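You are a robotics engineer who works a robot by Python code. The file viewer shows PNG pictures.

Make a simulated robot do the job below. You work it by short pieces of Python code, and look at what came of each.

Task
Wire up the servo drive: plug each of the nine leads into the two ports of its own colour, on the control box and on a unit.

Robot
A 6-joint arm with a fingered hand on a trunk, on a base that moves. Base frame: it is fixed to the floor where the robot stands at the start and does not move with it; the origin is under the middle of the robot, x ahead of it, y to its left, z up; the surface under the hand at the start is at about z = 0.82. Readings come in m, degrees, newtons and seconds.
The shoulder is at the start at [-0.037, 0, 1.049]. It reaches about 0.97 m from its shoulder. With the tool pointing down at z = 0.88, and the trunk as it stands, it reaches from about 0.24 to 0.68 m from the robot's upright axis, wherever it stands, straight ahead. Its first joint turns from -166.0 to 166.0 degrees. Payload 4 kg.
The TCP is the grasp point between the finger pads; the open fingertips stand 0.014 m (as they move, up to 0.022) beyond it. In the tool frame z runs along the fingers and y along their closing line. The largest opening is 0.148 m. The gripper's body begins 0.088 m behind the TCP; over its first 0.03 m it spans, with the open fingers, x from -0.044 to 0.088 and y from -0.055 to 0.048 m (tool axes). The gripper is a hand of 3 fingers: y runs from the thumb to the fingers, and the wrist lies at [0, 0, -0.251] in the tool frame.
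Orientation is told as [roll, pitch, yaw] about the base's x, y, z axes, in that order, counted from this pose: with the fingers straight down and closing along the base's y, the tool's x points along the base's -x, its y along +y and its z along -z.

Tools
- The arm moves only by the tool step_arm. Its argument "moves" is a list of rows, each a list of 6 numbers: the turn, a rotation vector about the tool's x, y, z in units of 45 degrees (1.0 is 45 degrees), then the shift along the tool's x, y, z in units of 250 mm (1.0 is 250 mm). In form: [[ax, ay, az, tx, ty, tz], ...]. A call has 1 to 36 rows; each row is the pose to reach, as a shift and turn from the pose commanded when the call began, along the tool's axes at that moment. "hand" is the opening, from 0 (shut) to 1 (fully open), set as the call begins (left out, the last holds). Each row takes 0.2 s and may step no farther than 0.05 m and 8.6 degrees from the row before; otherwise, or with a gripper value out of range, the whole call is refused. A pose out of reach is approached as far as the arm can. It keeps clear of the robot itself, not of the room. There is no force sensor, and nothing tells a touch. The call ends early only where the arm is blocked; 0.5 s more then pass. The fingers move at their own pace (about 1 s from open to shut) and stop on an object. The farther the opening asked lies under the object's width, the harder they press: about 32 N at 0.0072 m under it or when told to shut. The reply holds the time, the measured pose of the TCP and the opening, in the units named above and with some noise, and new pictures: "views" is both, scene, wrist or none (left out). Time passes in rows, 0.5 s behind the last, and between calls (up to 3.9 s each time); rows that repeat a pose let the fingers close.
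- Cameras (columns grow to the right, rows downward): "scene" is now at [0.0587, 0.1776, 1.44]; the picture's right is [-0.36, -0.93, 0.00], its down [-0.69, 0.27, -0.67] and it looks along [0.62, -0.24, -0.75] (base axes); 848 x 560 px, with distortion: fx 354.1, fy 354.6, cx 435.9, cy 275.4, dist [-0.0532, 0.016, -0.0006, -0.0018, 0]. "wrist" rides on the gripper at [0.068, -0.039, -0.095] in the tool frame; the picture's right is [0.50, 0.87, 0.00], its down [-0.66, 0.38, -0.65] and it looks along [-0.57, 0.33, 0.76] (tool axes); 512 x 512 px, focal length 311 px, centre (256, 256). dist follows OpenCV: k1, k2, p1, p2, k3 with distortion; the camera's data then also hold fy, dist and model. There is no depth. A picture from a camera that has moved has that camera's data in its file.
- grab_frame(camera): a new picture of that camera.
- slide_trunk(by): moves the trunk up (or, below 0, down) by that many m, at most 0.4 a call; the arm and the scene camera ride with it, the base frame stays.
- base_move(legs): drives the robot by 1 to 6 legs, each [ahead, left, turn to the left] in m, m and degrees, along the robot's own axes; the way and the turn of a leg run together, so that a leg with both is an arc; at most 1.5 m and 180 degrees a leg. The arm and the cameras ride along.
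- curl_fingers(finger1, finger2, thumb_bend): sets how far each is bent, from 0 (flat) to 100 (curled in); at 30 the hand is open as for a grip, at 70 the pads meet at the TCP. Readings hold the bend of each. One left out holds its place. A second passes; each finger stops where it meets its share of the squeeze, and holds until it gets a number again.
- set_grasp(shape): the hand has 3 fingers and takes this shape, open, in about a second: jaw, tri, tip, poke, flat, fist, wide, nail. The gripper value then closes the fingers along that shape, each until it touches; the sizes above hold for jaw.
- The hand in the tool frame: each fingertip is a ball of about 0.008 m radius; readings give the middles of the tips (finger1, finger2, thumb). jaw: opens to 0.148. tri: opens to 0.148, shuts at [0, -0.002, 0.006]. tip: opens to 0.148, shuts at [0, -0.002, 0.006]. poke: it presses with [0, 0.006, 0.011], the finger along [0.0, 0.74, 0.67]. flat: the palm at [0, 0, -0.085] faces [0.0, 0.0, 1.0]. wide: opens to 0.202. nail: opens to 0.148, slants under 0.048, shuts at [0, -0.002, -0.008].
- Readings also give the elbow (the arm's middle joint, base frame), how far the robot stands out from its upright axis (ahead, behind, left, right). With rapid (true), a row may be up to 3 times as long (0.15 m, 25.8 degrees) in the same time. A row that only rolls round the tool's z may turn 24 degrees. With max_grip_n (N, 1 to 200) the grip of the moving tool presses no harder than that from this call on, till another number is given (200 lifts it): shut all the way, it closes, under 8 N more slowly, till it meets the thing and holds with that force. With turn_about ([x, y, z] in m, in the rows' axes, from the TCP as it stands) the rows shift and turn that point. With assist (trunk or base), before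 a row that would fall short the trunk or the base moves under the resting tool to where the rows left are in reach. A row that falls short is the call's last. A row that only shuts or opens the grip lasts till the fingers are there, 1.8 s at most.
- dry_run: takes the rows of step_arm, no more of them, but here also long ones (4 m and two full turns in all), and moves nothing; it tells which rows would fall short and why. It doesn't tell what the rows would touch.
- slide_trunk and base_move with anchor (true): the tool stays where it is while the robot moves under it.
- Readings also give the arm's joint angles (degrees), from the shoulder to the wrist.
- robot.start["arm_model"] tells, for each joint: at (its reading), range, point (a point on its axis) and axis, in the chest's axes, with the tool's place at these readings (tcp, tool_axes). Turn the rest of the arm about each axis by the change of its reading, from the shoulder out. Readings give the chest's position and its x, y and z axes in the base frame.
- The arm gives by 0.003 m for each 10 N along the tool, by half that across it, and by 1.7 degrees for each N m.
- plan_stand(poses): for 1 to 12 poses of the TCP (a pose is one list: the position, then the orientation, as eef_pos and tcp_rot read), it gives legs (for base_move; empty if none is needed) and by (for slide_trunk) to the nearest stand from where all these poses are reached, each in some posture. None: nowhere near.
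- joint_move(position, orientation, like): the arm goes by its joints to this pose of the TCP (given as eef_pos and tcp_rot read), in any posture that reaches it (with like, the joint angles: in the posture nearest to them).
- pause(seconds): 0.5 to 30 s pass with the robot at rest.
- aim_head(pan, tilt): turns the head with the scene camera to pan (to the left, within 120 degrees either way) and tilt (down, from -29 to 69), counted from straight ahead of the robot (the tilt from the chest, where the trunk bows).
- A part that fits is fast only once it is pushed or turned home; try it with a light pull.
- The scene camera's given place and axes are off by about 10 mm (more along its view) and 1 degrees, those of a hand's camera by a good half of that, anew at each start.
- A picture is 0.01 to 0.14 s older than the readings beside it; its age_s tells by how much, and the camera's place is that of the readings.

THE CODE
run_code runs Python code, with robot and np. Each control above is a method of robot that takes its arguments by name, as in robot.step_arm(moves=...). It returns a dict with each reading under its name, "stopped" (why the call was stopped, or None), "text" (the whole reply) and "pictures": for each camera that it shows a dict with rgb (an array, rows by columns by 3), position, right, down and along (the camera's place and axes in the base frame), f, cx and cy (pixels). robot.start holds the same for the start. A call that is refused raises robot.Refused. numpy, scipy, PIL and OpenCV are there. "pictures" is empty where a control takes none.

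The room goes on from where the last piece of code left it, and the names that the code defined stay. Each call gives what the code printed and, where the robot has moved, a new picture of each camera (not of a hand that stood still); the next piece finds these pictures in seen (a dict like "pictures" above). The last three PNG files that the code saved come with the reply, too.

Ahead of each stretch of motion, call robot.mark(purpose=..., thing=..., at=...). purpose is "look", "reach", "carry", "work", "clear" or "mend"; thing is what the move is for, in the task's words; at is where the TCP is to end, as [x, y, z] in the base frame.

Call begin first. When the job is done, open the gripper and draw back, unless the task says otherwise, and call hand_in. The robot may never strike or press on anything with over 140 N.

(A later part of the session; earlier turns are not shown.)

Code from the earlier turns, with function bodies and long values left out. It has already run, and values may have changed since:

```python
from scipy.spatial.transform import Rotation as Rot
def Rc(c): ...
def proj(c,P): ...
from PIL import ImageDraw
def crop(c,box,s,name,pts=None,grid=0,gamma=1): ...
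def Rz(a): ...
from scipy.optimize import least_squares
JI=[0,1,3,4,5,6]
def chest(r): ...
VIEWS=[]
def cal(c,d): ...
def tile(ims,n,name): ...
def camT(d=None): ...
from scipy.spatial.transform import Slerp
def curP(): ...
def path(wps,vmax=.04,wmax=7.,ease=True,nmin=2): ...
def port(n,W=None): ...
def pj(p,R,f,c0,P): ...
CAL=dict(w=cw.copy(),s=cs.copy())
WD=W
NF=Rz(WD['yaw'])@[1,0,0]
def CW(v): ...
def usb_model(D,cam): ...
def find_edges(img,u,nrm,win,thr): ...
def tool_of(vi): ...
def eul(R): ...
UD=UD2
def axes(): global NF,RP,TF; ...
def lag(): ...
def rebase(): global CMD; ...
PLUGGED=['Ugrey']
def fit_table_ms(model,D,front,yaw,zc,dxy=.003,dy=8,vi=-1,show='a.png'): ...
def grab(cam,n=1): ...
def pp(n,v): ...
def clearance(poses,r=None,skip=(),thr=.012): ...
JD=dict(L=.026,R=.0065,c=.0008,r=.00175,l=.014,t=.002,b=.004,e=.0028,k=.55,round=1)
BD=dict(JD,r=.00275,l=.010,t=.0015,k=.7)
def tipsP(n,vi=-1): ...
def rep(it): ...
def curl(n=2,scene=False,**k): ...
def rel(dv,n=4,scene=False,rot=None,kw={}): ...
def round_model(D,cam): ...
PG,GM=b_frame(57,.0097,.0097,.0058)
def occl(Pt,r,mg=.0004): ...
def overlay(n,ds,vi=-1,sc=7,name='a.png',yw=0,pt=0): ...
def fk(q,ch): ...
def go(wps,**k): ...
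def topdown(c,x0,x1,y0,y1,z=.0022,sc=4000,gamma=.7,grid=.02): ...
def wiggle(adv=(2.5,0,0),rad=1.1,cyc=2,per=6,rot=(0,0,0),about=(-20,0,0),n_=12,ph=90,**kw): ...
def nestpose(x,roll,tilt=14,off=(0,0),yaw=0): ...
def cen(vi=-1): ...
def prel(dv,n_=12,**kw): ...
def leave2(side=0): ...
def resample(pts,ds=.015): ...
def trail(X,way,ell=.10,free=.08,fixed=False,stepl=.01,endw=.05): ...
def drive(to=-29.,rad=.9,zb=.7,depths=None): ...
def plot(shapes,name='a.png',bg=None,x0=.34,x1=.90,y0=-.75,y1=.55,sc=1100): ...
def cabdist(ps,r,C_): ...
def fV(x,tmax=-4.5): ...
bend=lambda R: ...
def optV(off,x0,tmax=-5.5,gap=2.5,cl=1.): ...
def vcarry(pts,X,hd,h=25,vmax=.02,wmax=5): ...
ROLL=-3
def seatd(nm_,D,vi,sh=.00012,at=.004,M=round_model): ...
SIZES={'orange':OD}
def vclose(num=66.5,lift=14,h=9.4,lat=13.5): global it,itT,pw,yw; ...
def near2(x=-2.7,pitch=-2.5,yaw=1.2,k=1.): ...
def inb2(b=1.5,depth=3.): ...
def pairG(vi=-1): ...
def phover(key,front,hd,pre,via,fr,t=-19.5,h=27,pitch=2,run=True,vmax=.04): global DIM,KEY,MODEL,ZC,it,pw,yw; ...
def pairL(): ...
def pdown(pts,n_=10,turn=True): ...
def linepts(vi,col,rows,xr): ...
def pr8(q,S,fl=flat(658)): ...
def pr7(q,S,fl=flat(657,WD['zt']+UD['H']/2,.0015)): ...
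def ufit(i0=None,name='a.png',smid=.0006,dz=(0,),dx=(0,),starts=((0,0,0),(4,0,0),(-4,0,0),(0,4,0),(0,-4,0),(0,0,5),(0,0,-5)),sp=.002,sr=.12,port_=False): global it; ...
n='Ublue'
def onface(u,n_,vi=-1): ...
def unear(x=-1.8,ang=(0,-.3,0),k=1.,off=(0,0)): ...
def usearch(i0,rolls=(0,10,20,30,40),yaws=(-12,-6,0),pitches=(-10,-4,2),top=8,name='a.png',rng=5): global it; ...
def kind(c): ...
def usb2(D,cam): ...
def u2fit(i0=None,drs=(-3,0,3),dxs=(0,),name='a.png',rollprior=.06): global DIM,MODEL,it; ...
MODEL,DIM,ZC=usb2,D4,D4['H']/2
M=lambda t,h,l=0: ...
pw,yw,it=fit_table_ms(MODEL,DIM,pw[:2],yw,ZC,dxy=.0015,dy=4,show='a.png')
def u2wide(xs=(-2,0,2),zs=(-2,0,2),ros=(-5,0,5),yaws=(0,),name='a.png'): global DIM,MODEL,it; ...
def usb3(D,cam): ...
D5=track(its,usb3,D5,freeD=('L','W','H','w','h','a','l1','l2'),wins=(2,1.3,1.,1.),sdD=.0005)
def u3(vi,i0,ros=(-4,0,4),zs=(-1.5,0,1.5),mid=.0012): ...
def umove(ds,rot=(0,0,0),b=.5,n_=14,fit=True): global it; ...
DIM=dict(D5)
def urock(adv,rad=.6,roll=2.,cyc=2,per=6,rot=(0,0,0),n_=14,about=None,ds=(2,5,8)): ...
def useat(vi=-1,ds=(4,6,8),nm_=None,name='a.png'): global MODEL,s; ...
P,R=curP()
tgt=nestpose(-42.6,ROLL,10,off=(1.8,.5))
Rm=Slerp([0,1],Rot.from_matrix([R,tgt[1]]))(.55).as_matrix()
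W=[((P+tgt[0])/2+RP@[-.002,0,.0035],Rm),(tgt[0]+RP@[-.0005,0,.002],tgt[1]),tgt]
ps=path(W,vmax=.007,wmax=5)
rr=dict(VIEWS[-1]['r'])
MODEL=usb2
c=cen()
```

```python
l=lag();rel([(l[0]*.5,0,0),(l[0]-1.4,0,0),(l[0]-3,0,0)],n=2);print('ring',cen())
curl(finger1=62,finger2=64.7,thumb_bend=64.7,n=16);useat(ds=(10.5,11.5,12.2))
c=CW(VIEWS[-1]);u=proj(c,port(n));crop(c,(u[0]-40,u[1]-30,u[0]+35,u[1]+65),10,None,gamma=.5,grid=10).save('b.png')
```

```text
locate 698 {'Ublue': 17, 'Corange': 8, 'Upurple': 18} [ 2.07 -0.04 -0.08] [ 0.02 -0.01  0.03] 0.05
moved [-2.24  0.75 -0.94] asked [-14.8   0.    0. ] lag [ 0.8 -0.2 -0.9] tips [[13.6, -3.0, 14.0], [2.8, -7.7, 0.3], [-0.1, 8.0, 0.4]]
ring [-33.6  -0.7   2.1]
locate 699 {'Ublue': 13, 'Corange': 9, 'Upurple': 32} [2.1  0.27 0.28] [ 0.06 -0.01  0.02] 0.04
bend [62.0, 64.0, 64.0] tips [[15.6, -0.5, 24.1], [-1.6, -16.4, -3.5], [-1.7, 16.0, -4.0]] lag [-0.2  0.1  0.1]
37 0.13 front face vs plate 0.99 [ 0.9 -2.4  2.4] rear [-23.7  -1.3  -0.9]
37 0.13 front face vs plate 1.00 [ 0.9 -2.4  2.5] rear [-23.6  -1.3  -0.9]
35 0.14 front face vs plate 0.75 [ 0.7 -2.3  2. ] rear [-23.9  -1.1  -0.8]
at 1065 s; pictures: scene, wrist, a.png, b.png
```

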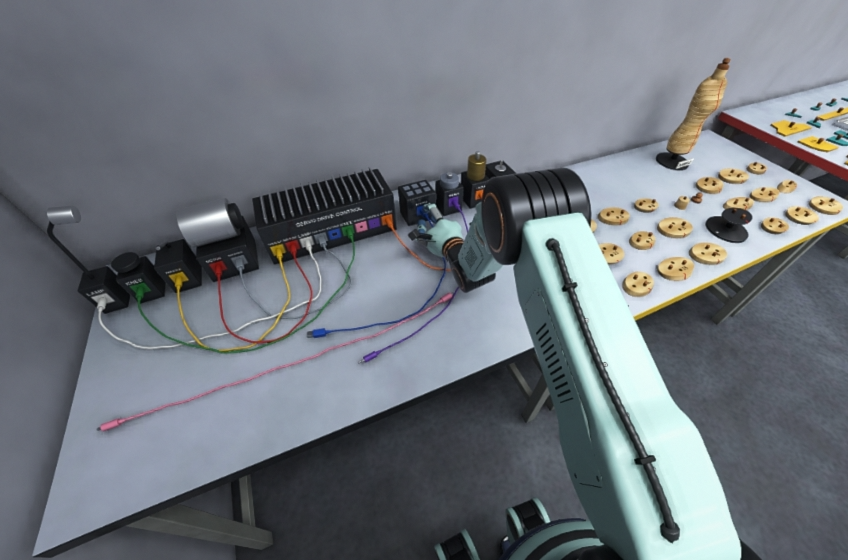

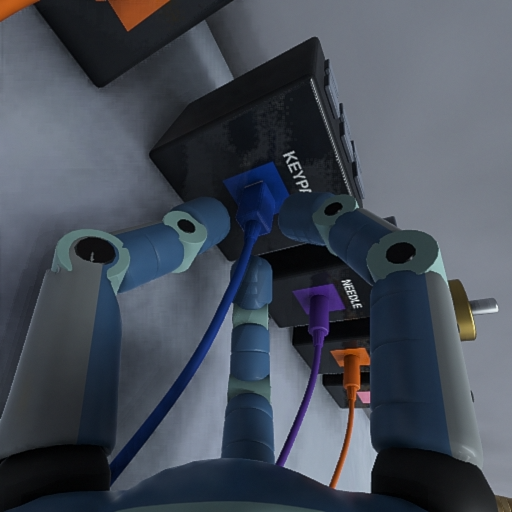

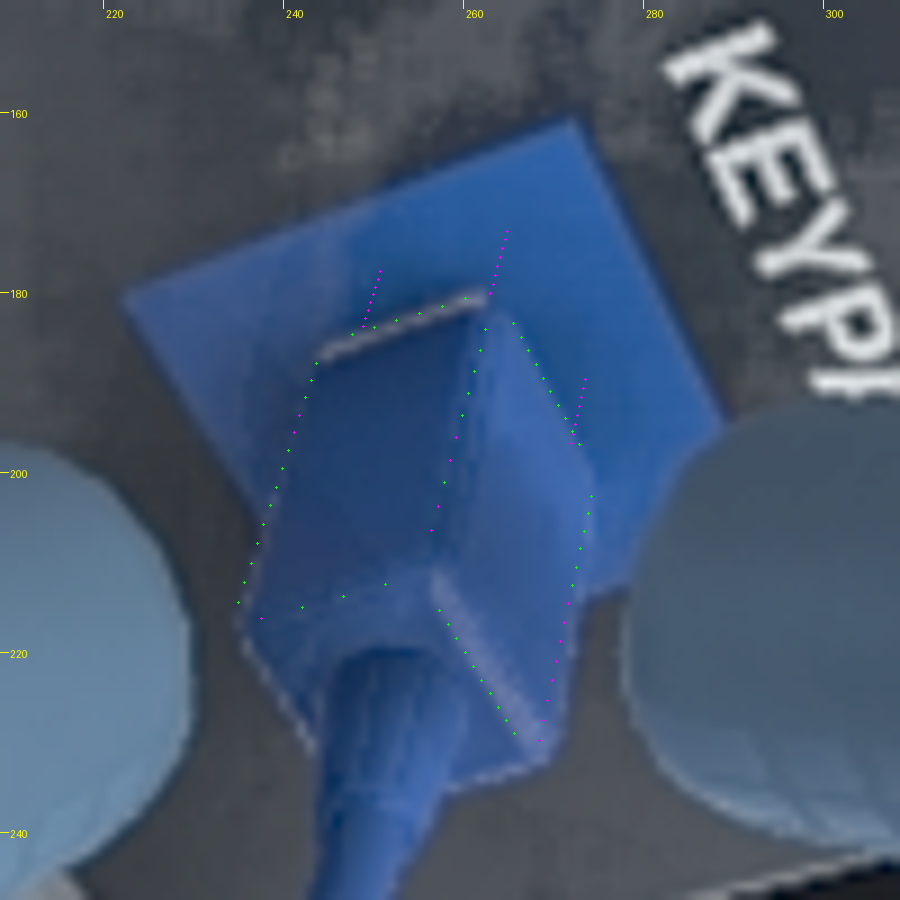

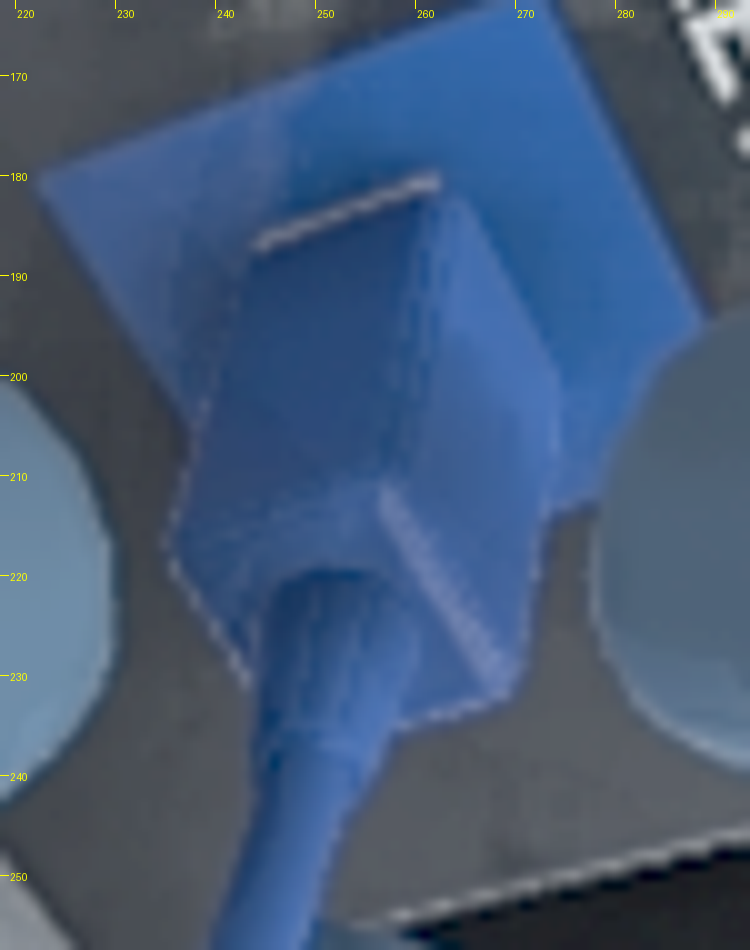

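```python
import itertools
def mkbox(cam0,D0,creases=True):
    c0=np.array([-D0['L']/2,0,0]);hs0=np.array([D0['L'],D0['W'],D0['H']])/2;S=[]
    for ax in range(3):
        i,j=[k for k in range(3) if k!=ax]
        for si,sj in itertools.product((-1,1),(-1,1)):
            nc=np.zeros(3);nc[i]=si;nc[j]=sj;m=c0+nc*hs0;v=cam0-m;fc=nc@v>0
            for a,sa,b in ((i,si,j),(j,sj,i)):
                fa=sa*v[a]>0
                if fa!=fc or (creases and fa and fc): S.append((ax,i,j,si,sj,b,fa!=fc))
    def model(D,cam):
        c0=np.array([-D['L']/2,0,0]);hs=np.array([D['L'],D['W'],D['H']])/2;P=[];T=[]
        for ax,i,j,si,sj,b,sil in S:
            m=np.zeros(3);m[i]=si*hs[i];m[j]=sj*hs[j];m[b]-=np.sign(m[b])*D['c'];N=(12 if ax==0 else 7) if sil else (6 if ax==0 else 4)
            for u in np.linspace(-.8,.8,N):
                q=m.copy();q[ax]=u*(hs[ax]-D['c']);P.append(c0+q);T.append(np.eye(3)[ax])
        return np.array(P),np.array(T)
    P,_=model(D0,None);keep=np.ones(len(P),bool)
    for k,p in enumerate(P):
        for t in np.linspace(.002,.05,40):
            u=cam0-p;q=p+u/np.linalg.norm(u)*t;x=-D0['L']-q[0]
            if x>0 and np.hypot(q[1],q[2])<(.0048 if x<.0105 else .0028): keep[k]=False
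    return lambda D,cam:tuple(a[keep] for a in model(D,cam))
def boxfit(groups,D0,free=('L','W','H','c'),wins=(2,1.3,1.,1.),name='a.png',sc=7):
    """groups: (views, pw, Rw, prior(pw,Rw,D)); one world pose a group"""
    ct=camT();D=dict(D0);Z=[]
    for vs,p,R,pr in groups:
        Z.append(dict(p=np.array(p,float),R=R,pr=pr,V=[dict(vi=v,c=CW(VIEWS[v]),im=255*(VIEWS[v]['w']['rgb']/255.)**.7,M=mkbox(R.T@(CW(VIEWS[v])['position']-p),D0)) for v in vs]))
    def pts(z,V,p,R,D):
        P,T=V['M'](D,None);P=p+P@R.T;c=V['c'];u=pj(c['position'],Rc(c),ct['f'],256.,P);t=pj(c['position'],Rc(c),ct['f'],256.,P+T@R.T*1e-4)-u;t/=np.linalg.norm(t,axis=1)[:,None];return P,u,np.c_[t[:,1],-t[:,0]]
    for win in wins:
        for z in Z:
            for V in z['V']:
                P,u,nn=pts(z,V,z['p'],z['R'],D);off,mag=find_edges(V['im'],u,nn,win,3.);tp,tR=tool_of(V['vi']);ok=~np.isnan(off)&~occl((P-tp)@tR,VIEWS[V['vi']]['r'])
                V.update(ok=ok,q=(u+nn*np.nan_to_num(off)[:,None])[ok],n=nn[ok],w=np.minimum(1,mag[ok]/12)**.5)
        def up(x):
            d=dict(D);d.update({k:D[k]+x[6*len(Z)+j] for j,k in enumerate(free)});return d,[(z['p']+x[6*k:6*k+3],z['R']@Rot.from_rotvec(x[6*k+3:6*k+6]).as_matrix()) for k,z in enumerate(Z)]
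        def f(x):
            d,ps=up(x);r=[]
            for z,(p,R) in zip(Z,ps):
                for V in z['V']:
                    e=((pts(z,V,p,R,d)[1][V['ok']]-V['q'])*V['n']).sum(1)*V['w']/.35;V['e']=e*.35;r.append(np.sign(e)*np.sqrt(np.log1p(e*e))*.7)
                r.append(z['pr'](p,R,d))
            r.append([(d[k]-D0[k])/(.0003 if k=='c' else .001) for k in free]);return np.concatenate(r)
        s_=least_squares(f,np.zeros(6*len(Z)+len(free)),x_scale=([.001]*3+[.03]*3)*len(Z)+[.001]*len(free),max_nfev=25);f(s_.x);D,ps=up(s_.x)
        for z,(p,R) in zip(Z,ps): z['p'],z['R']=p,R
    ims=[]
    for z in Z:
        for V in z['V']:
            u=pts(z,V,z['p'],z['R'],D)[1];m=u.mean(0);box=(m[0]-42,m[1]-42,m[0]+42,m[1]+42);im=crop(V['c'],box,sc,None,gamma=.55,grid=20);d=ImageDraw.Draw(im)
            for q,o in zip(u,V['ok']):
                X,Y=(q[0]+.5-int(box[0]))*sc,(q[1]+.5-int(box[1]))*sc;d.ellipse([X-1,Y-1,X+1,Y+1],fill=(0,255,0) if o else (255,0,255))
            ims.append(im);print(V['vi'],V['ok'].sum(),np.median(abs(V['e'])).round(2),end='; ')
    print({k:round(float(D[k])*1000,2) for k in 'LWHc'})
    if name: tile(ims,3,name)
    return D,Z
def inport(nm_,sh=.0003):
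    def pr(p,R,D): t=((port(nm_)+NF*.003-p)@NF)/(R[:,0]@NF);return np.r_[((p+R[:,0]*t-port(nm_))@RP)[1:]/sh,Rot.from_matrix(RP.T@R).as_rotvec()/[.03,.05,.05]]
    return pr
ontab=lambda p,R,D:np.array([R[2,0]/.005,R[2,1]/.005,(p[2]-WD['zt']-D['H']/2)/.0004])
DB=dict(L=.0254,W=.0145,H=.0117,c=.0008)
DB,Z=boxfit([((671,),(.8013,-.2757,.8268),Rz(19.2),ontab),((682,),(.8019,-.2776,.8268),Rz(18.8),ontab),((683,),(.8025,-.2774,.8268),Rz(19.3),ontab),((693,694),pp(n,(-6.2,.3,0)),RP@Rz(-2),inport(n)),((699,),pp(n,(-.5,0,0)),RP,inport(n))],DB)
for z in Z[3:]: print(((z['p']-port(n))@RP*1000).round(2),eul(RP.T@z['R']))
```

```text
671 64 0.12; 682 62 0.14; 683 55 0.15; 693 75 0.21; 694 50 0.26; 699 73 0.19; {'L': 24.71, 'W': 14.14, 'H': 11.45, 'c': 0.06}
[-6.1   0.19  0.03] [ 1.7 -2.1 -1.3]
[-0.48 -0.45  0.55] [-0.6 -1.5  0.2]
at 1065 s; pictures: a.png
```

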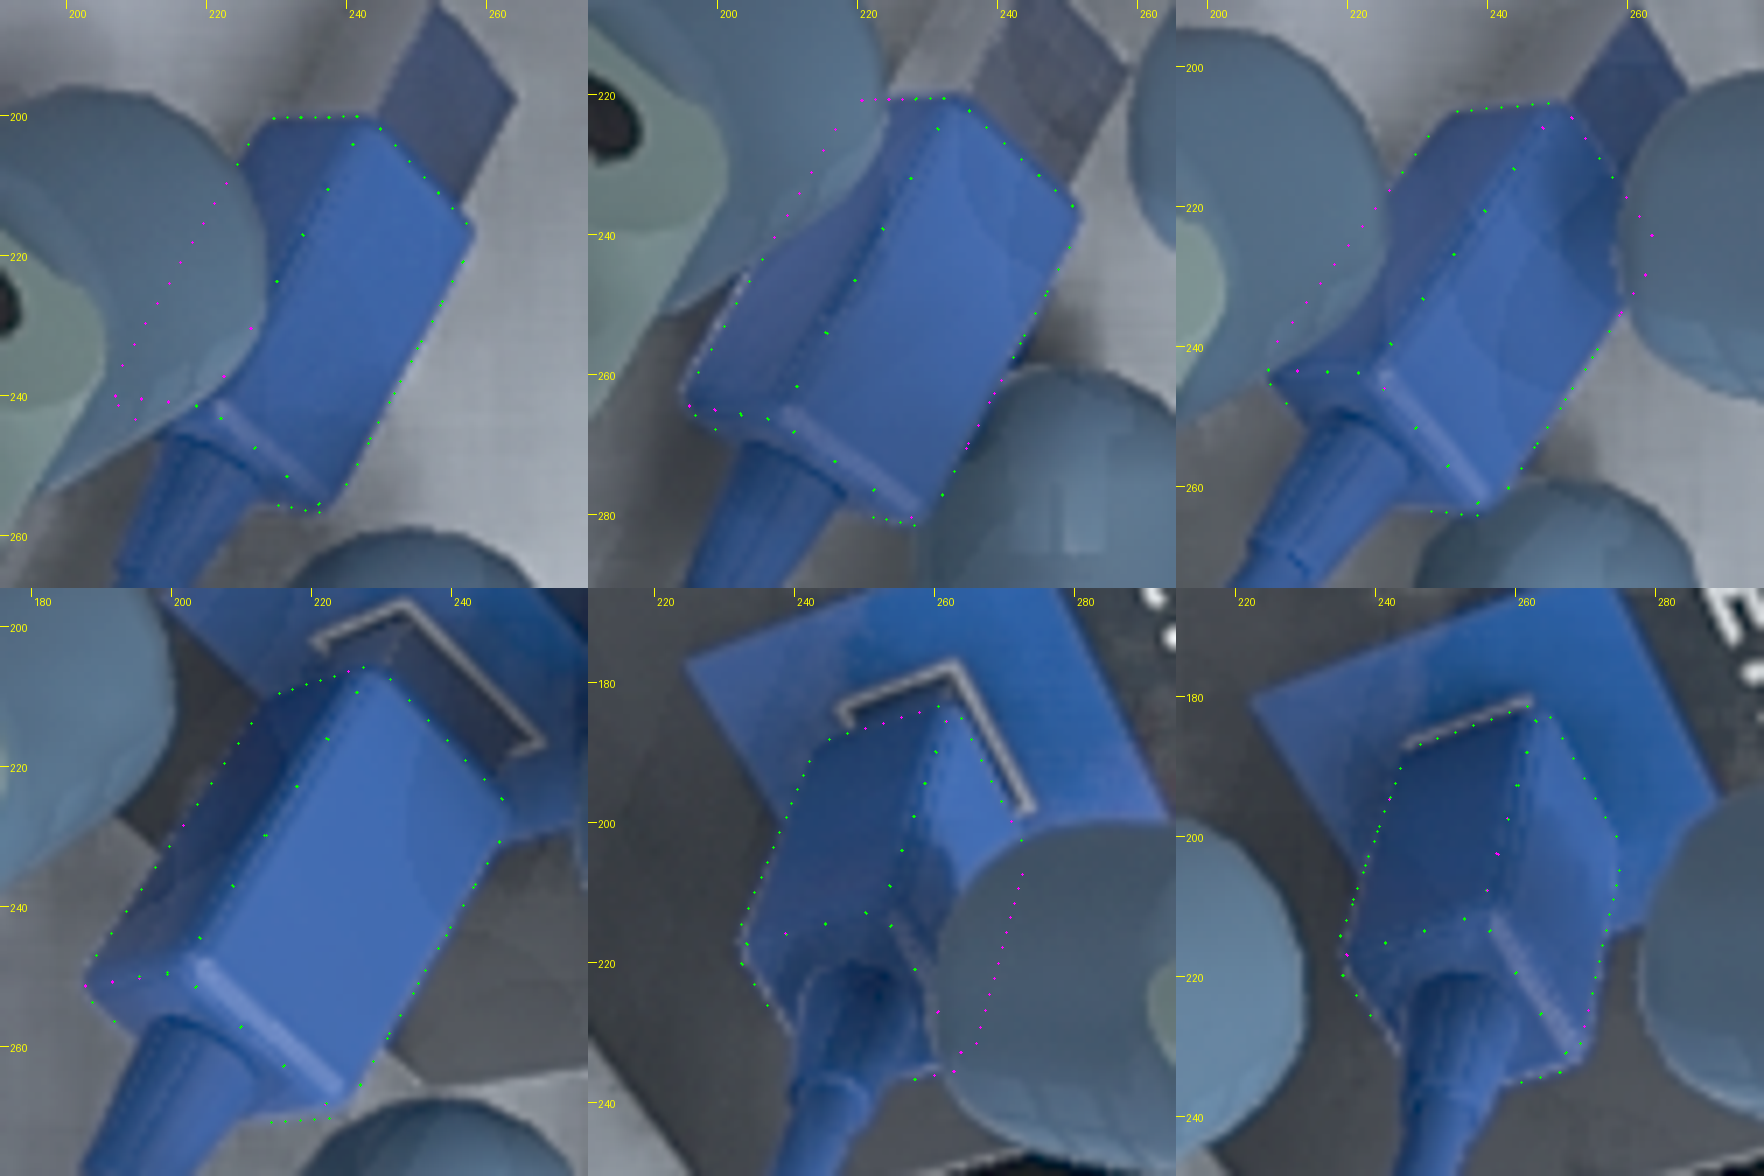

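```python
_mk=mkbox
mkbox=lambda cam0,D0:_mk(cam0,D0,creases=False)
DB=dict(L=.0256,W=.0148,H=.0120,c=.0009)
DB,Z=boxfit([((671,),(.8016,-.2757,.827),Rz(19.2),ontab),((682,),(.8022,-.2776,.827),Rz(18.8),ontab),((683,),(.8028,-.2774,.827),Rz(19.3),ontab),((693,694),pp(n,(-5.8,.3,0)),RP@Rz(-1.5),inport(n)),((699,),pp(n,(-.2,0,0)),RP,inport(n))],DB,free=('L','W','H'))
for z in Z[3:]: print(((z['p']-port(n))@RP*1000).round(2),eul(RP.T@z['R']))
cs=cal(grab('scene',14),CAL['s']);topdown(cs,.46,.88,-.34,.14,z=.003,sc=2200).save('b.png')
```

```text
671 32 0.08; 682 30 0.12; 683 27 0.13; 693 44 0.12; 694 26 0.24; 699 43 0.12; {'L': 25.23, 'W': 14.86, 'H': 12.11, 'c': 0.9}
[-5.73  0.17 -0.01] [ 0.6 -1.9 -1.3]
[-0.52 -0.3   0.47] [0.2 1.4 0.3]
at 1065 s; pictures: a.png, b.png
```

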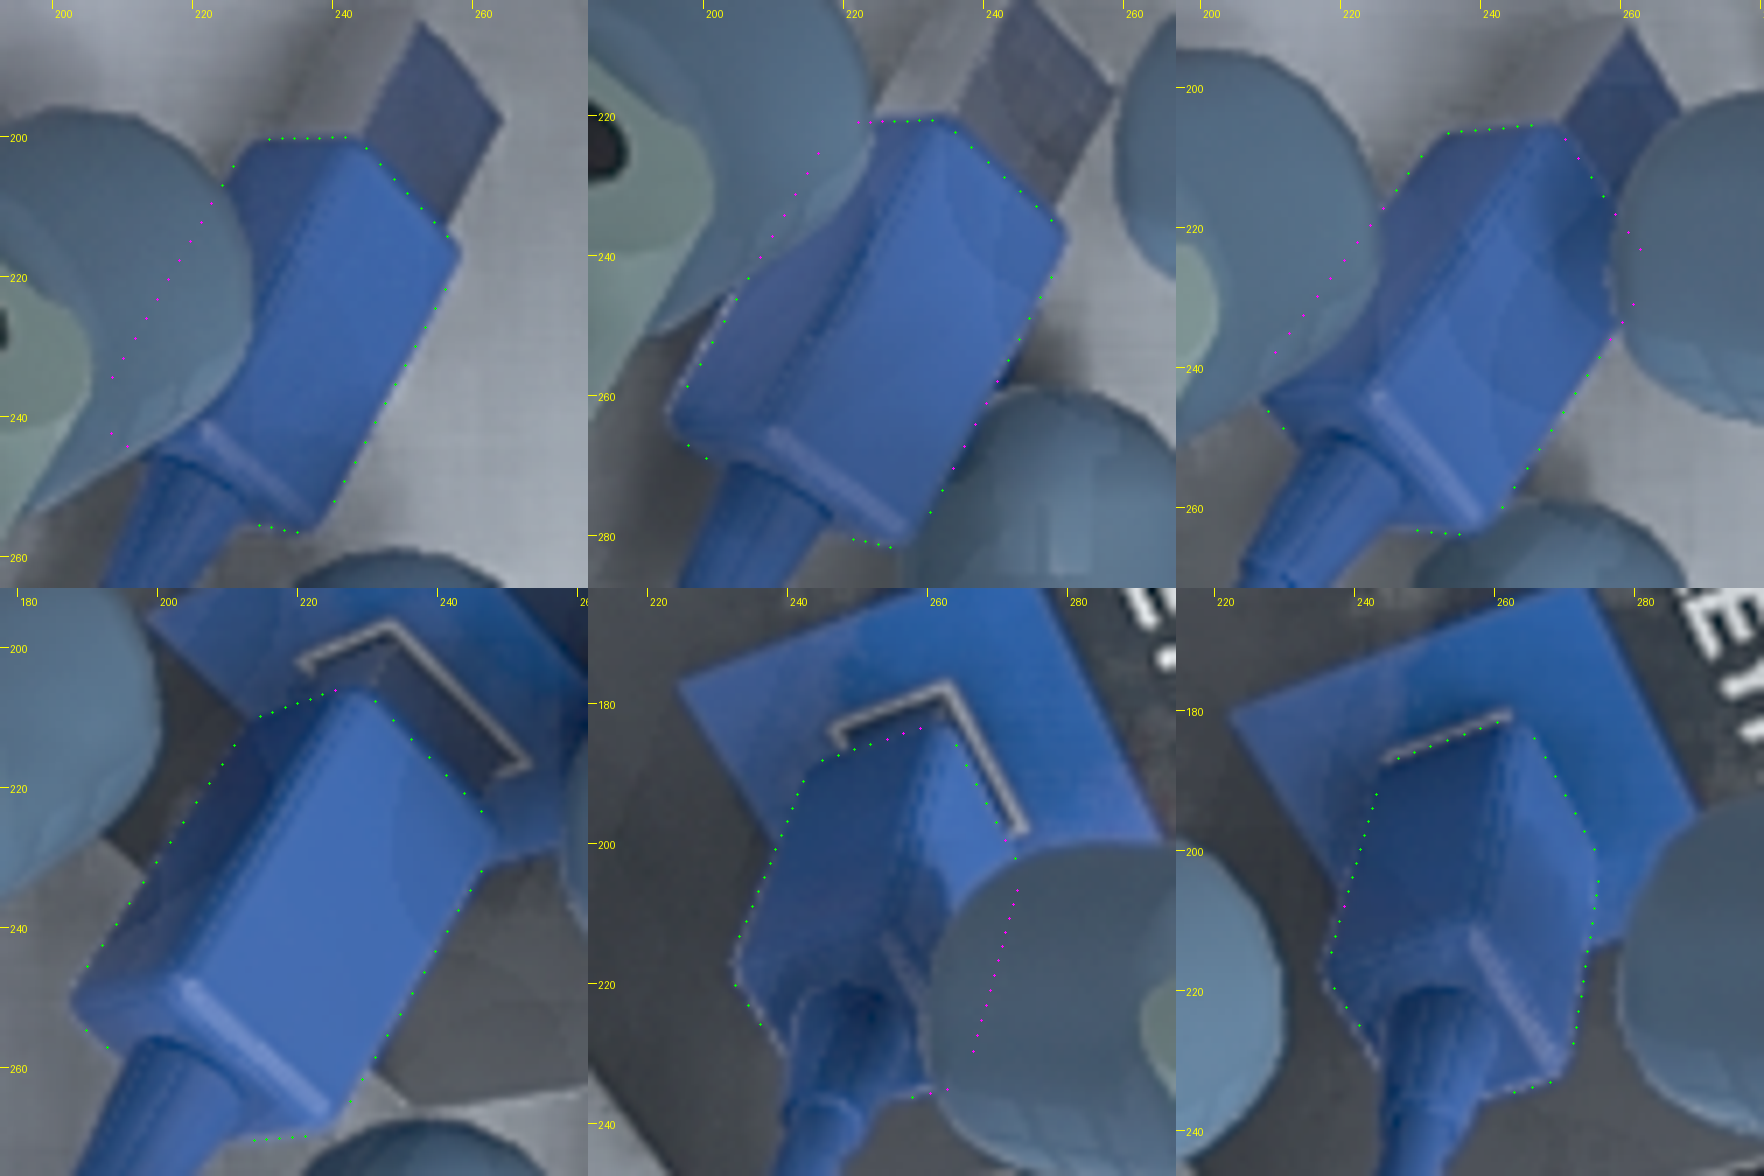

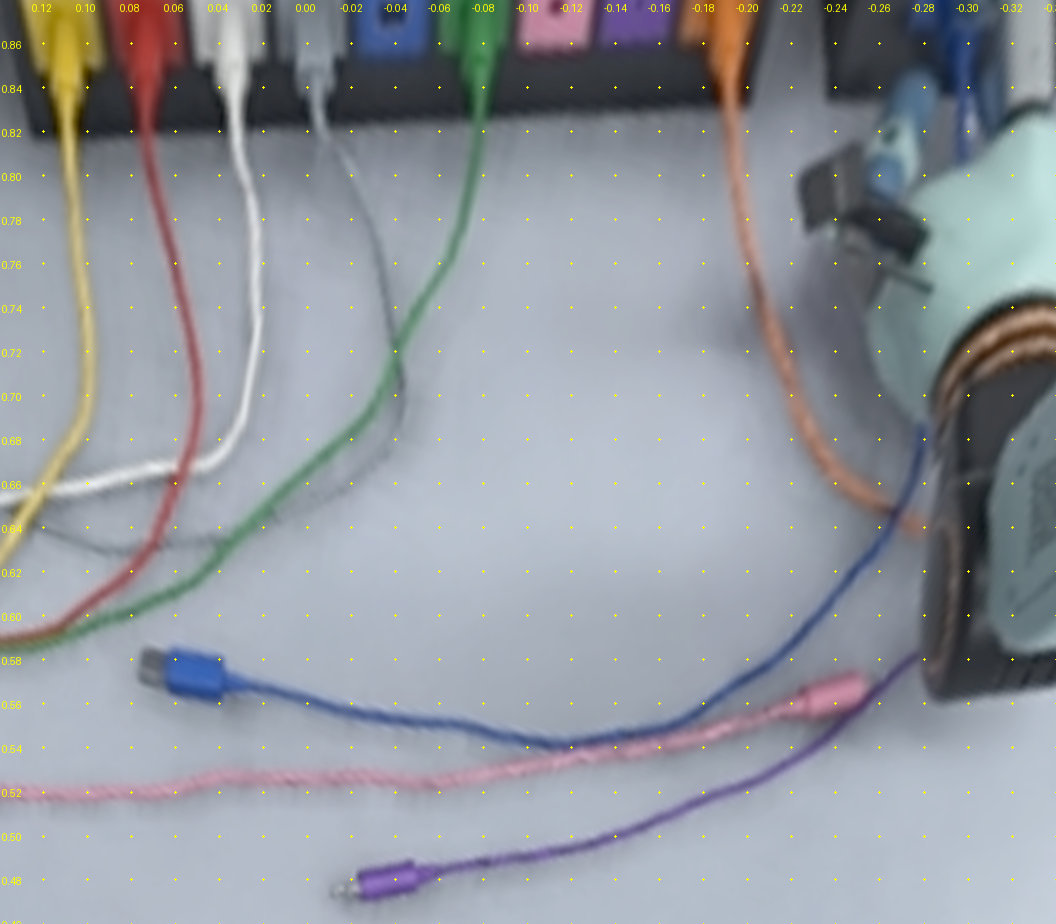

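```python
PLUGGED.append('Ublue')
def trypose(nm_,vi,src):
    tp,tR=tool_of(vi);P=tp+tR@PG+port(nm_)-port(src);print(vi,end=' ');clearance([(P,tR)],r=VIEWS[vi]['r'],skip=(nm_,),thr=.008)
for vi in (677,690,692,693,694,695,697,699): trypose('Cblue',vi,'Ublue')
```

```text
677 clearance mm: {'unit': (2.3, 'f1tip', 0), 'Cgrey': (-2.9, 'thdip', 0), 'Cgreen': (-1.5, 'f2dip', 0)}
690 clearance mm: {'unit': (6.3, 'f1tip', 0), 'Cgrey': (-1.5, 'thdip', 0), 'Cgreen': (0.2, 'f2dip', 0)}
692 clearance mm: {'unit': (-0.1, 'f1tip', 0), 'Cgrey': (-4.7, 'thdip', 0), 'Cgreen': (-1.6, 'f2dip', 0)}
693 clearance mm: {'unit': (-0.3, 'f1tip', 0), 'Cgrey': (-10.2, 'thdip', 0), 'Cgreen': (-3.8, 'f2dip', 0)}
694 clearance mm: {'Cgrey': (7.0, 'thtip', 0), 'Cgreen': (5.8, 'f2dist', 0)}
695 clearance mm: {}
697 clearance mm: {'Cgrey': (5.6, 'thdip', 0), 'Cgreen': (3.9, 'f2dip', 0)}
699 clearance mm: {'Cgrey': (5.7, 'thdist', 0), 'Cgreen': (2.9, 'f2dist', 0)}
at 1065 s; pictures: none, as the robot has not moved
```

```python
XL=resample([(.566,.050),(.563,.025),(.556,-.02),(.551,-.07),(.542,-.115),(.55,-.17),(.578,-.21),(.61,-.24),(.645,-.265),(.70,-.278),(.76,-.28),(.81,-.279)])
print(len(XL)*.015);S=[XL]
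for w in ([(.60,.045),(.635,.035)],[(.60,.03),(.645,.018)],[(.60,.02),(.665,.003)]):
    o=trail(XL,w,ell=.11,free=.05,fixed=True);print([round(a) for a,_ in o]);S.append(o[-1][1])
o=trail(XL,[(.60,.03),(.645,.018),(.70,-.005),(.76,-.03),(.81,-.038)],ell=.11,free=.07,fixed=True);print([round(a) for a,_ in o]);S.append(o[-1][1])
plot(S,'a.png',bg=cs,x0=.46,x1=.88,y0=-.36,y1=.16,sc=2000)
pre=[p for p,_ in leave2(0)]
ps,Q=phover('blueL',(.568,.060),79,pre,[(.71,-.20,.935),(.60,-.02,.905)],[0,0,.04,.3,.8],t=-11,pitch=-3,run=False)
for (P,R),q in zip(ps,Q): print((P*1000).round(0),eul(R@GM.T).round(0),q.round(0))
```

```text
0.54
[62, 50]
[49, 41]
[42, 33]
[49, 42, 28, 16, 13]
15 rows; q min [ -5.  36.  88. -96. -55.  65.] max [ 11.  57. 110. -14. -51.  96.]
clearance mm: {'Ublue': (5.6, 'thtip', 0)}
[ 796. -280.  871.] [ -3. -23.   4.] [  9.  57.  88. -14. -55.  65.]
[ 785. -280.  896.] [ -3. -23.   4.] [  9.  53.  92. -14. -55.  65.]
[ 758. -275.  921.] [ -4. -21.   8.] [ 11.  47.  99. -21. -55.  67.]
[ 736. -244.  931.] [ -3. -18.  14.] [ 11.  43. 104. -29. -54.  70.]
[ 716. -210.  935.] [ -3. -16.  21.] [ 10.  41. 107. -36. -54.  73.]
[ 695. -177.  934.] [ -2. -14.  27.] [ 10.  39. 109. -44. -53.  76.]
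[ 673. -144.  931.] [ -2. -11.  34.] [  9.  37. 110. -52. -53.  79.]
[ 652. -111.  926.] [-1. -9. 41.] [  7.  37. 110. -60. -53.  82.]
[633. -79. 920.] [-1. -7. 48.] [  6.  36. 110. -67. -52.  85.]
[615. -47. 912.] [-1. -5. 55.] [  4.  37. 109. -74. -52.  87.]
[598. -16. 904.] [-1. -3. 62.] [  1.  37. 107. -81. -51.  90.]
[582.  17. 895.] [-1. -1. 69.] [ -2.  38. 105. -87. -51.  92.]
[568.  47. 880.] [-1.  1. 76.] [ -5.  41. 102. -93. -51.  95.]
[566.  51. 859.] [-0.  3. 79.] [ -5.  43.  99. -96. -51.  96.]
[566.  51. 852.] [-0.  3. 79.] [ -5.  44.  98. -96. -51.  96.]
at 1065 s; pictures: a.png
```

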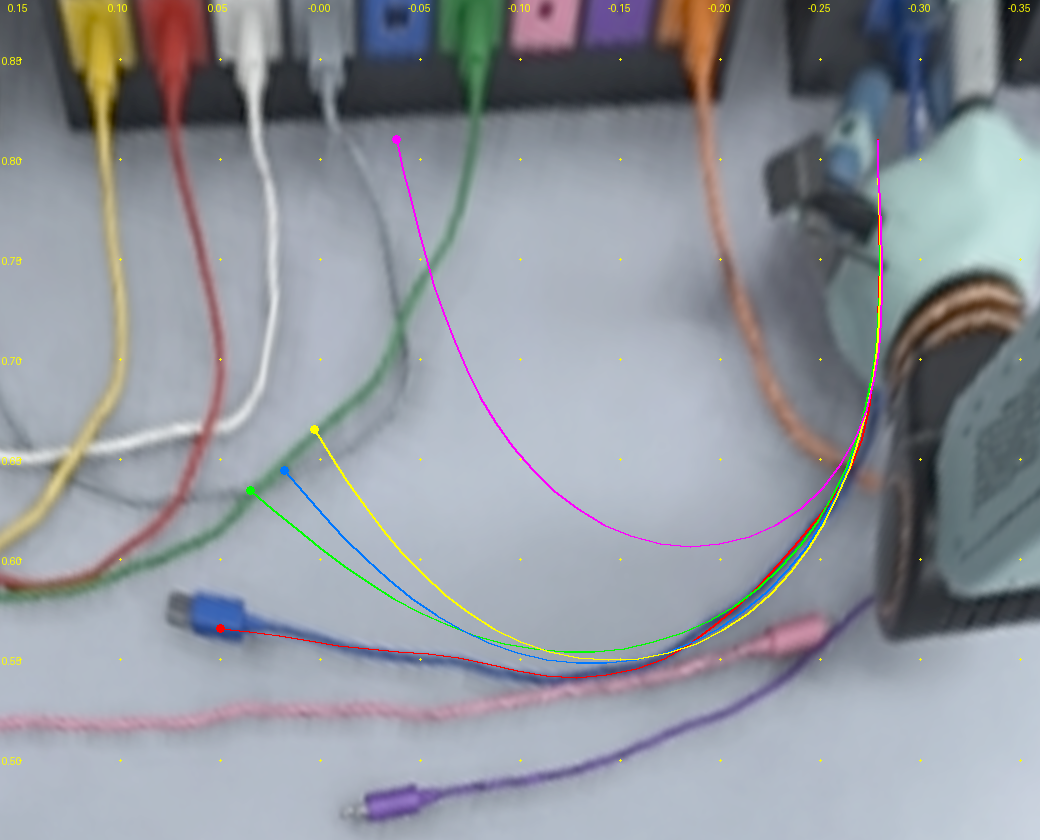

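```python
def kind(c): return (usb2,D5,.0057) if c=='blue' else (usb_model,UD,UD['H']/2) if c=='grey' else (round_model,SIZES.get(c,JD if c in('yellow','green','purple') else BD),SIZES[c]['R'] if c in SIZES else .0065)
robot.mark(purpose='clear',thing='blue lead plug',at=[float(x) for x in pre[-1]])
ACTIVE=[];phover('blueL',(.568,.060),79,pre,[(.71,-.20,.93),(.60,-.02,.895)],[0,0,.04,.3,.8],t=-13,pitch=-3);print(pairL().round(1))
```

```text
15 rows; q min [ -5.  38.  88. -97. -55.  65.] max [ 11.  57. 110. -14. -51.  96.]
clearance mm: {'Ublue': (5.6, 'thtip', 0)}
miss [-2.   0.8 -2.2] [-0.1  0.  -0.1] [-5.3, 44.2, 0.0, 98.9, -96.2, -50.5, 95.5] fingers [62.0, 64.0, 64.0] 0.021 [[20.400000000000002, 12.4, 5.7], [-15.7, 9.9, 6.3], [0.1, -18.4, 6.5]]
found [0.5727 0.0629 0.8267] 80.5 off guess [4.7 2.9] 1.5 scores [37, 38, 34, 38, 37] med 0.2
700 G [ 15.6  -6.1 -21.9] [ 0.  -3.2  1.6] n 47 sc 38 med 0.2 f1,f2,th in plug [[2.7, 5.6, 46.0], [-16.5, -9.8, 19.4], [-15.7, 22.6, 18.8]]
[[  2.6   5.5  51.7]
 [-16.5  -9.9  25.1]
 [-15.7  22.5  24.6]]
at 1068 s; pictures: scene, wrist, a.png
```

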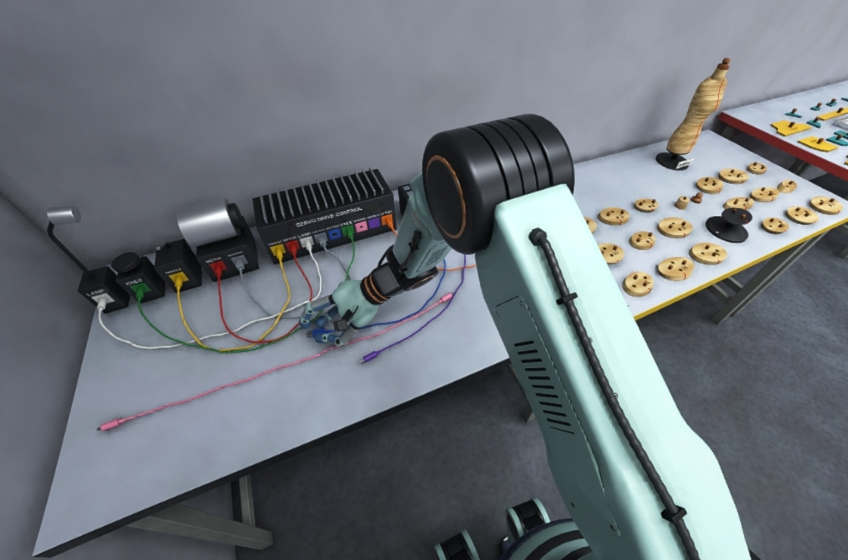

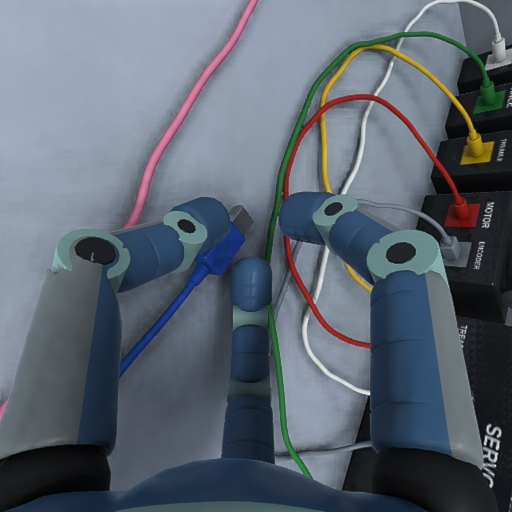

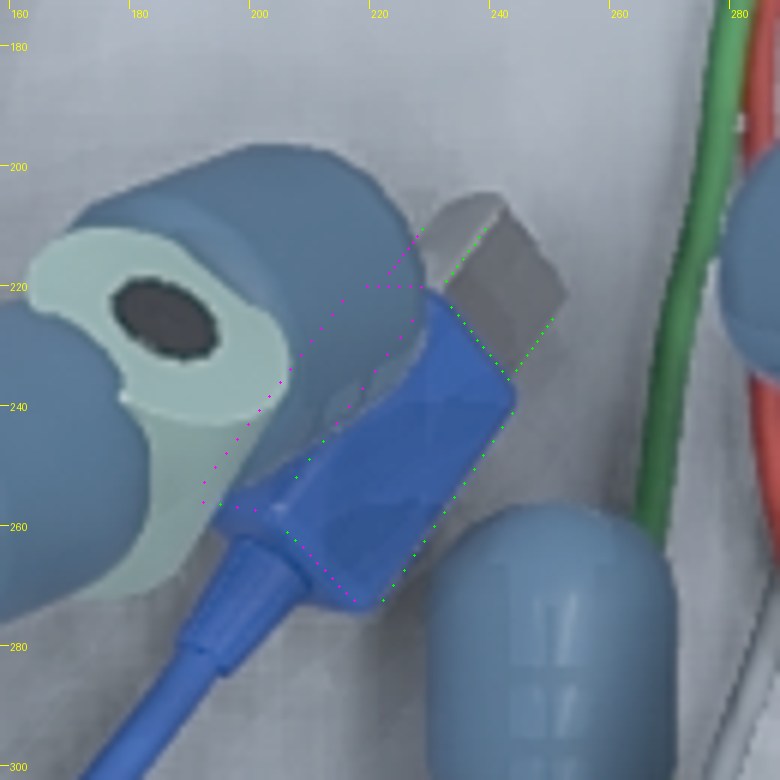

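```python
def zerr(vi=-1):
    r=VIEWS[vi]['r'];p,B=fk(np.array(r['joint angles'])[JI],chest(r));tp,tR=tool_of(vi%len(VIEWS));return ((tp-np.array(r['eef_pos']))*1000).round(1),((tp-p)*1000).round(1)
for v in (657,658,672,682,683,693,699,700): print(v,zerr(v))
```

```text
657 (array([ 0.6, -0.2, -1.9]), array([ 1. ,  0.8, -1. ]))
658 (array([ 0.3, -1.6,  1.2]), array([ 1.4, -0.9,  0.5]))
672 (array([ 0.1,  1. , -1.3]), array([-0.1,  0.8, -1. ]))
682 (array([ 1.6, -0.1,  0.7]), array([0.4, 1.4, 0.7]))
683 (array([ 1.5,  0. , -0.1]), array([0.4, 0.3, 0.5]))
693 (array([ 1.6, -1.1,  0.5]), array([ 0.7,  1.2, -0.8]))
699 (array([ 1.9, -0.5,  0.5]), array([2.2, 0.5, 1.4]))
700 (array([-0.4,  0.7, -0.5]), array([-0.5,  0.7, -1.1]))
at 1068 s; pictures: none, as the robot has not moved
```

```python
pdown([(-15,4.5,23.3),(-13.2,1,20.5),(-12.3,-.6,16.5),(-12,-.7,12),(-12,-.7,8.8),(-12,-.7,7.5)])
print(zerr());pw,yw,it=fit_table_ms(MODEL,DIM,pw[:2],yw,ZC,dxy=.0015,dy=4,show='a.png');rep(it);print(pairL().round(1))
```

```text
clearance mm: {'table': (-0.7, 'thtip', 5)}
[[4.8, -0.9, 35.0], [-13.9, -16.8, 8.4], [-14.3, 15.2, 8.9]] [62.0, 64.0, 64.0]
(array([-0.6,  0. , -1.5]), array([-0.5,  0.6, -0. ]))
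on table [0.5736 0.0624 0.8267] 79.3 scores [49, 49, 49, 41, 49, 49, 49] sd [0.14 0.12] 0.4
701 G [12.1 -0.6 -5.4] [ 0.1 -3.2 -1.2] n 63 sc 49 med 0.25 f1,f2,th in plug [[5.1, 0.3, 29.3], [-13.2, -16.0, 2.7], [-14.4, 15.9, 3.2]]
[[  5.1   0.2  35. ]
 [-13.3 -16.1   8.4]
 [-14.4  15.9   8.9]]
at 1070 s; pictures: scene, wrist, a.png
```

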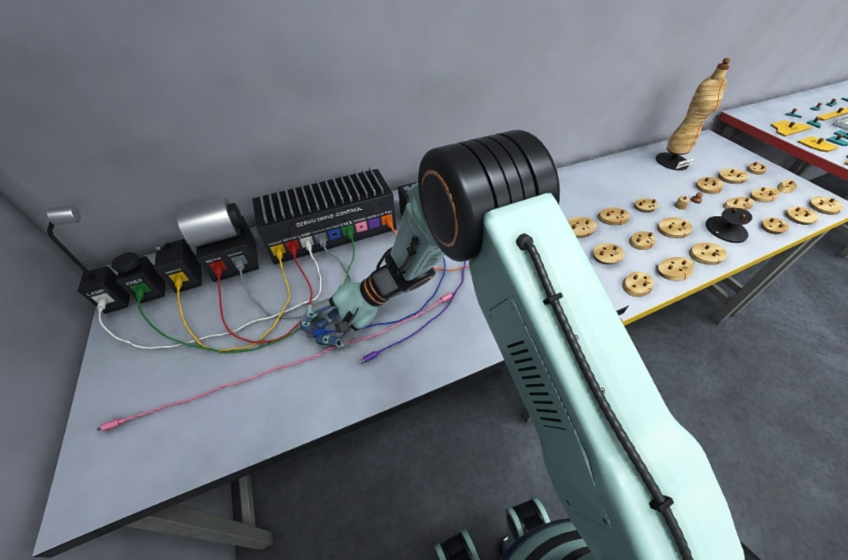

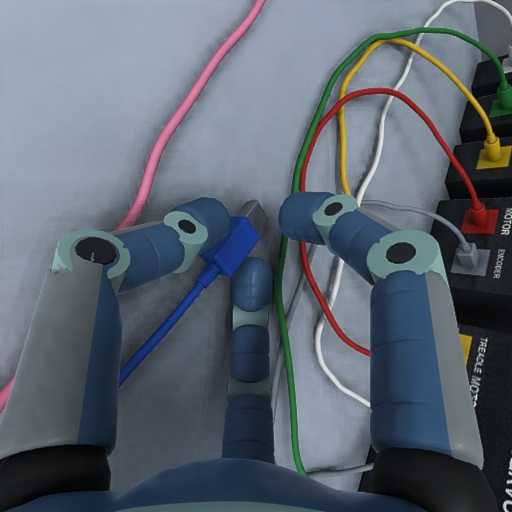

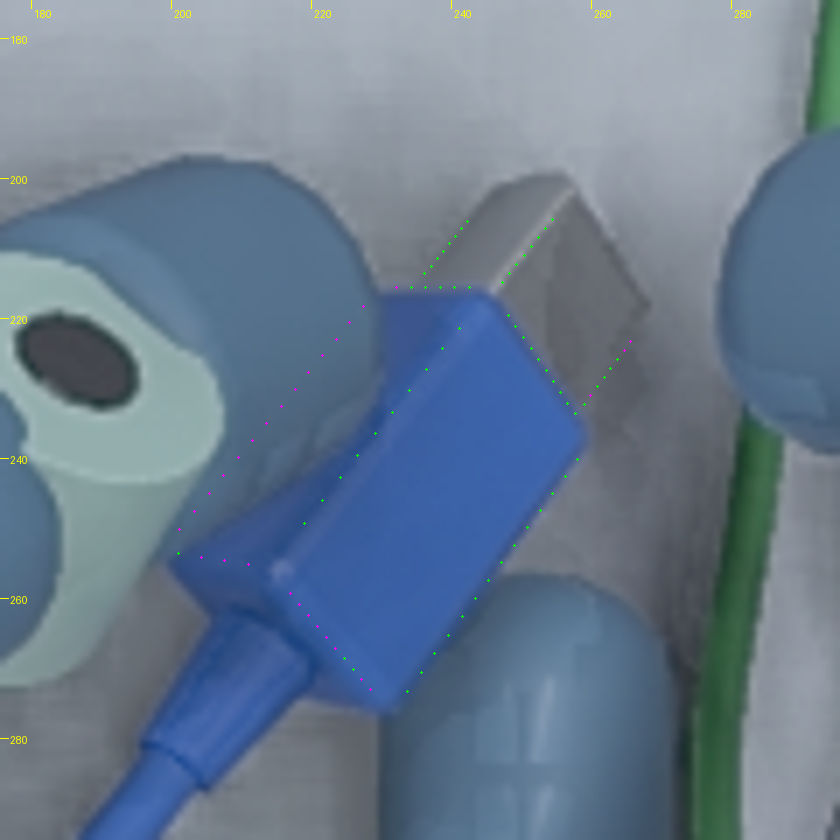

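```python
prel([(0,0,-1.4)],n_=1)
curl(finger1=62,finger2=66.5,thumb_bend=66.6,n=10)
n='Cblue';it=dict(it,p=it['p']+GM.T@np.array([.001,-.001,0]));e=u2wide(xs=(0,),zs=(-2,0,2),ros=(-4,0,4))
topdown(CW(VIEWS[700]),.58,.72,-.06,.09,z=.002,sc=5500,grid=.01).save('b.png')
```

```text
moved [-0.1 -0.1 -0.1] asked [ 0.   0.  -1.4] h [35.   8.3  7.8]
(still moving for 2 frames)
locate 703 {} [0. 0. 0.] [0. 0. 0.] None
bend [62.0, 68.0, 61.0] tips [[15.6, -0.5, 24.1], [-2.7, -10.5, -3.1], [-4.9, 16.8, -2.9]] lag [ 0.2 -2.   2.5]
703 G [10.5  2.  -3.4] [ 4.6 -1.1 -2.8] n 40 sc 26 med 0.31 f1,f2,th in plug [[5.8, -0.0, 27.5], [-12.6, -13.0, 1.6], [-16.1, 14.1, -0.3]]
703 G [10.1  2.  -2.7] [-6.  -1.  -4.5] n 34 sc 23 med 0.17 f1,f2,th in plug [[6.1, -4.8, 26.3], [-11.8, -13.4, -1.6], [-16.1, 13.5, 1.5]]
703 G [10.2  2.3 -2. ] [-2.3 -6.9 -0.9] n 33 sc 23 med 0.17 f1,f2,th in plug [[8.6, -3.7, 25.1], [-12.7, -13.0, -0.1], [-15.3, 14.2, 1.5]]
tip vs Cblue (in, left, up) mm [-245.46  122.4   -37.25] angles [ 4.3  2.  75. ]
off the ray [  0.    78.81 -90.41] [ 1.     -0.1776 -0.2166]
at 1073 s; pictures: scene, wrist, a.png, b.png
```

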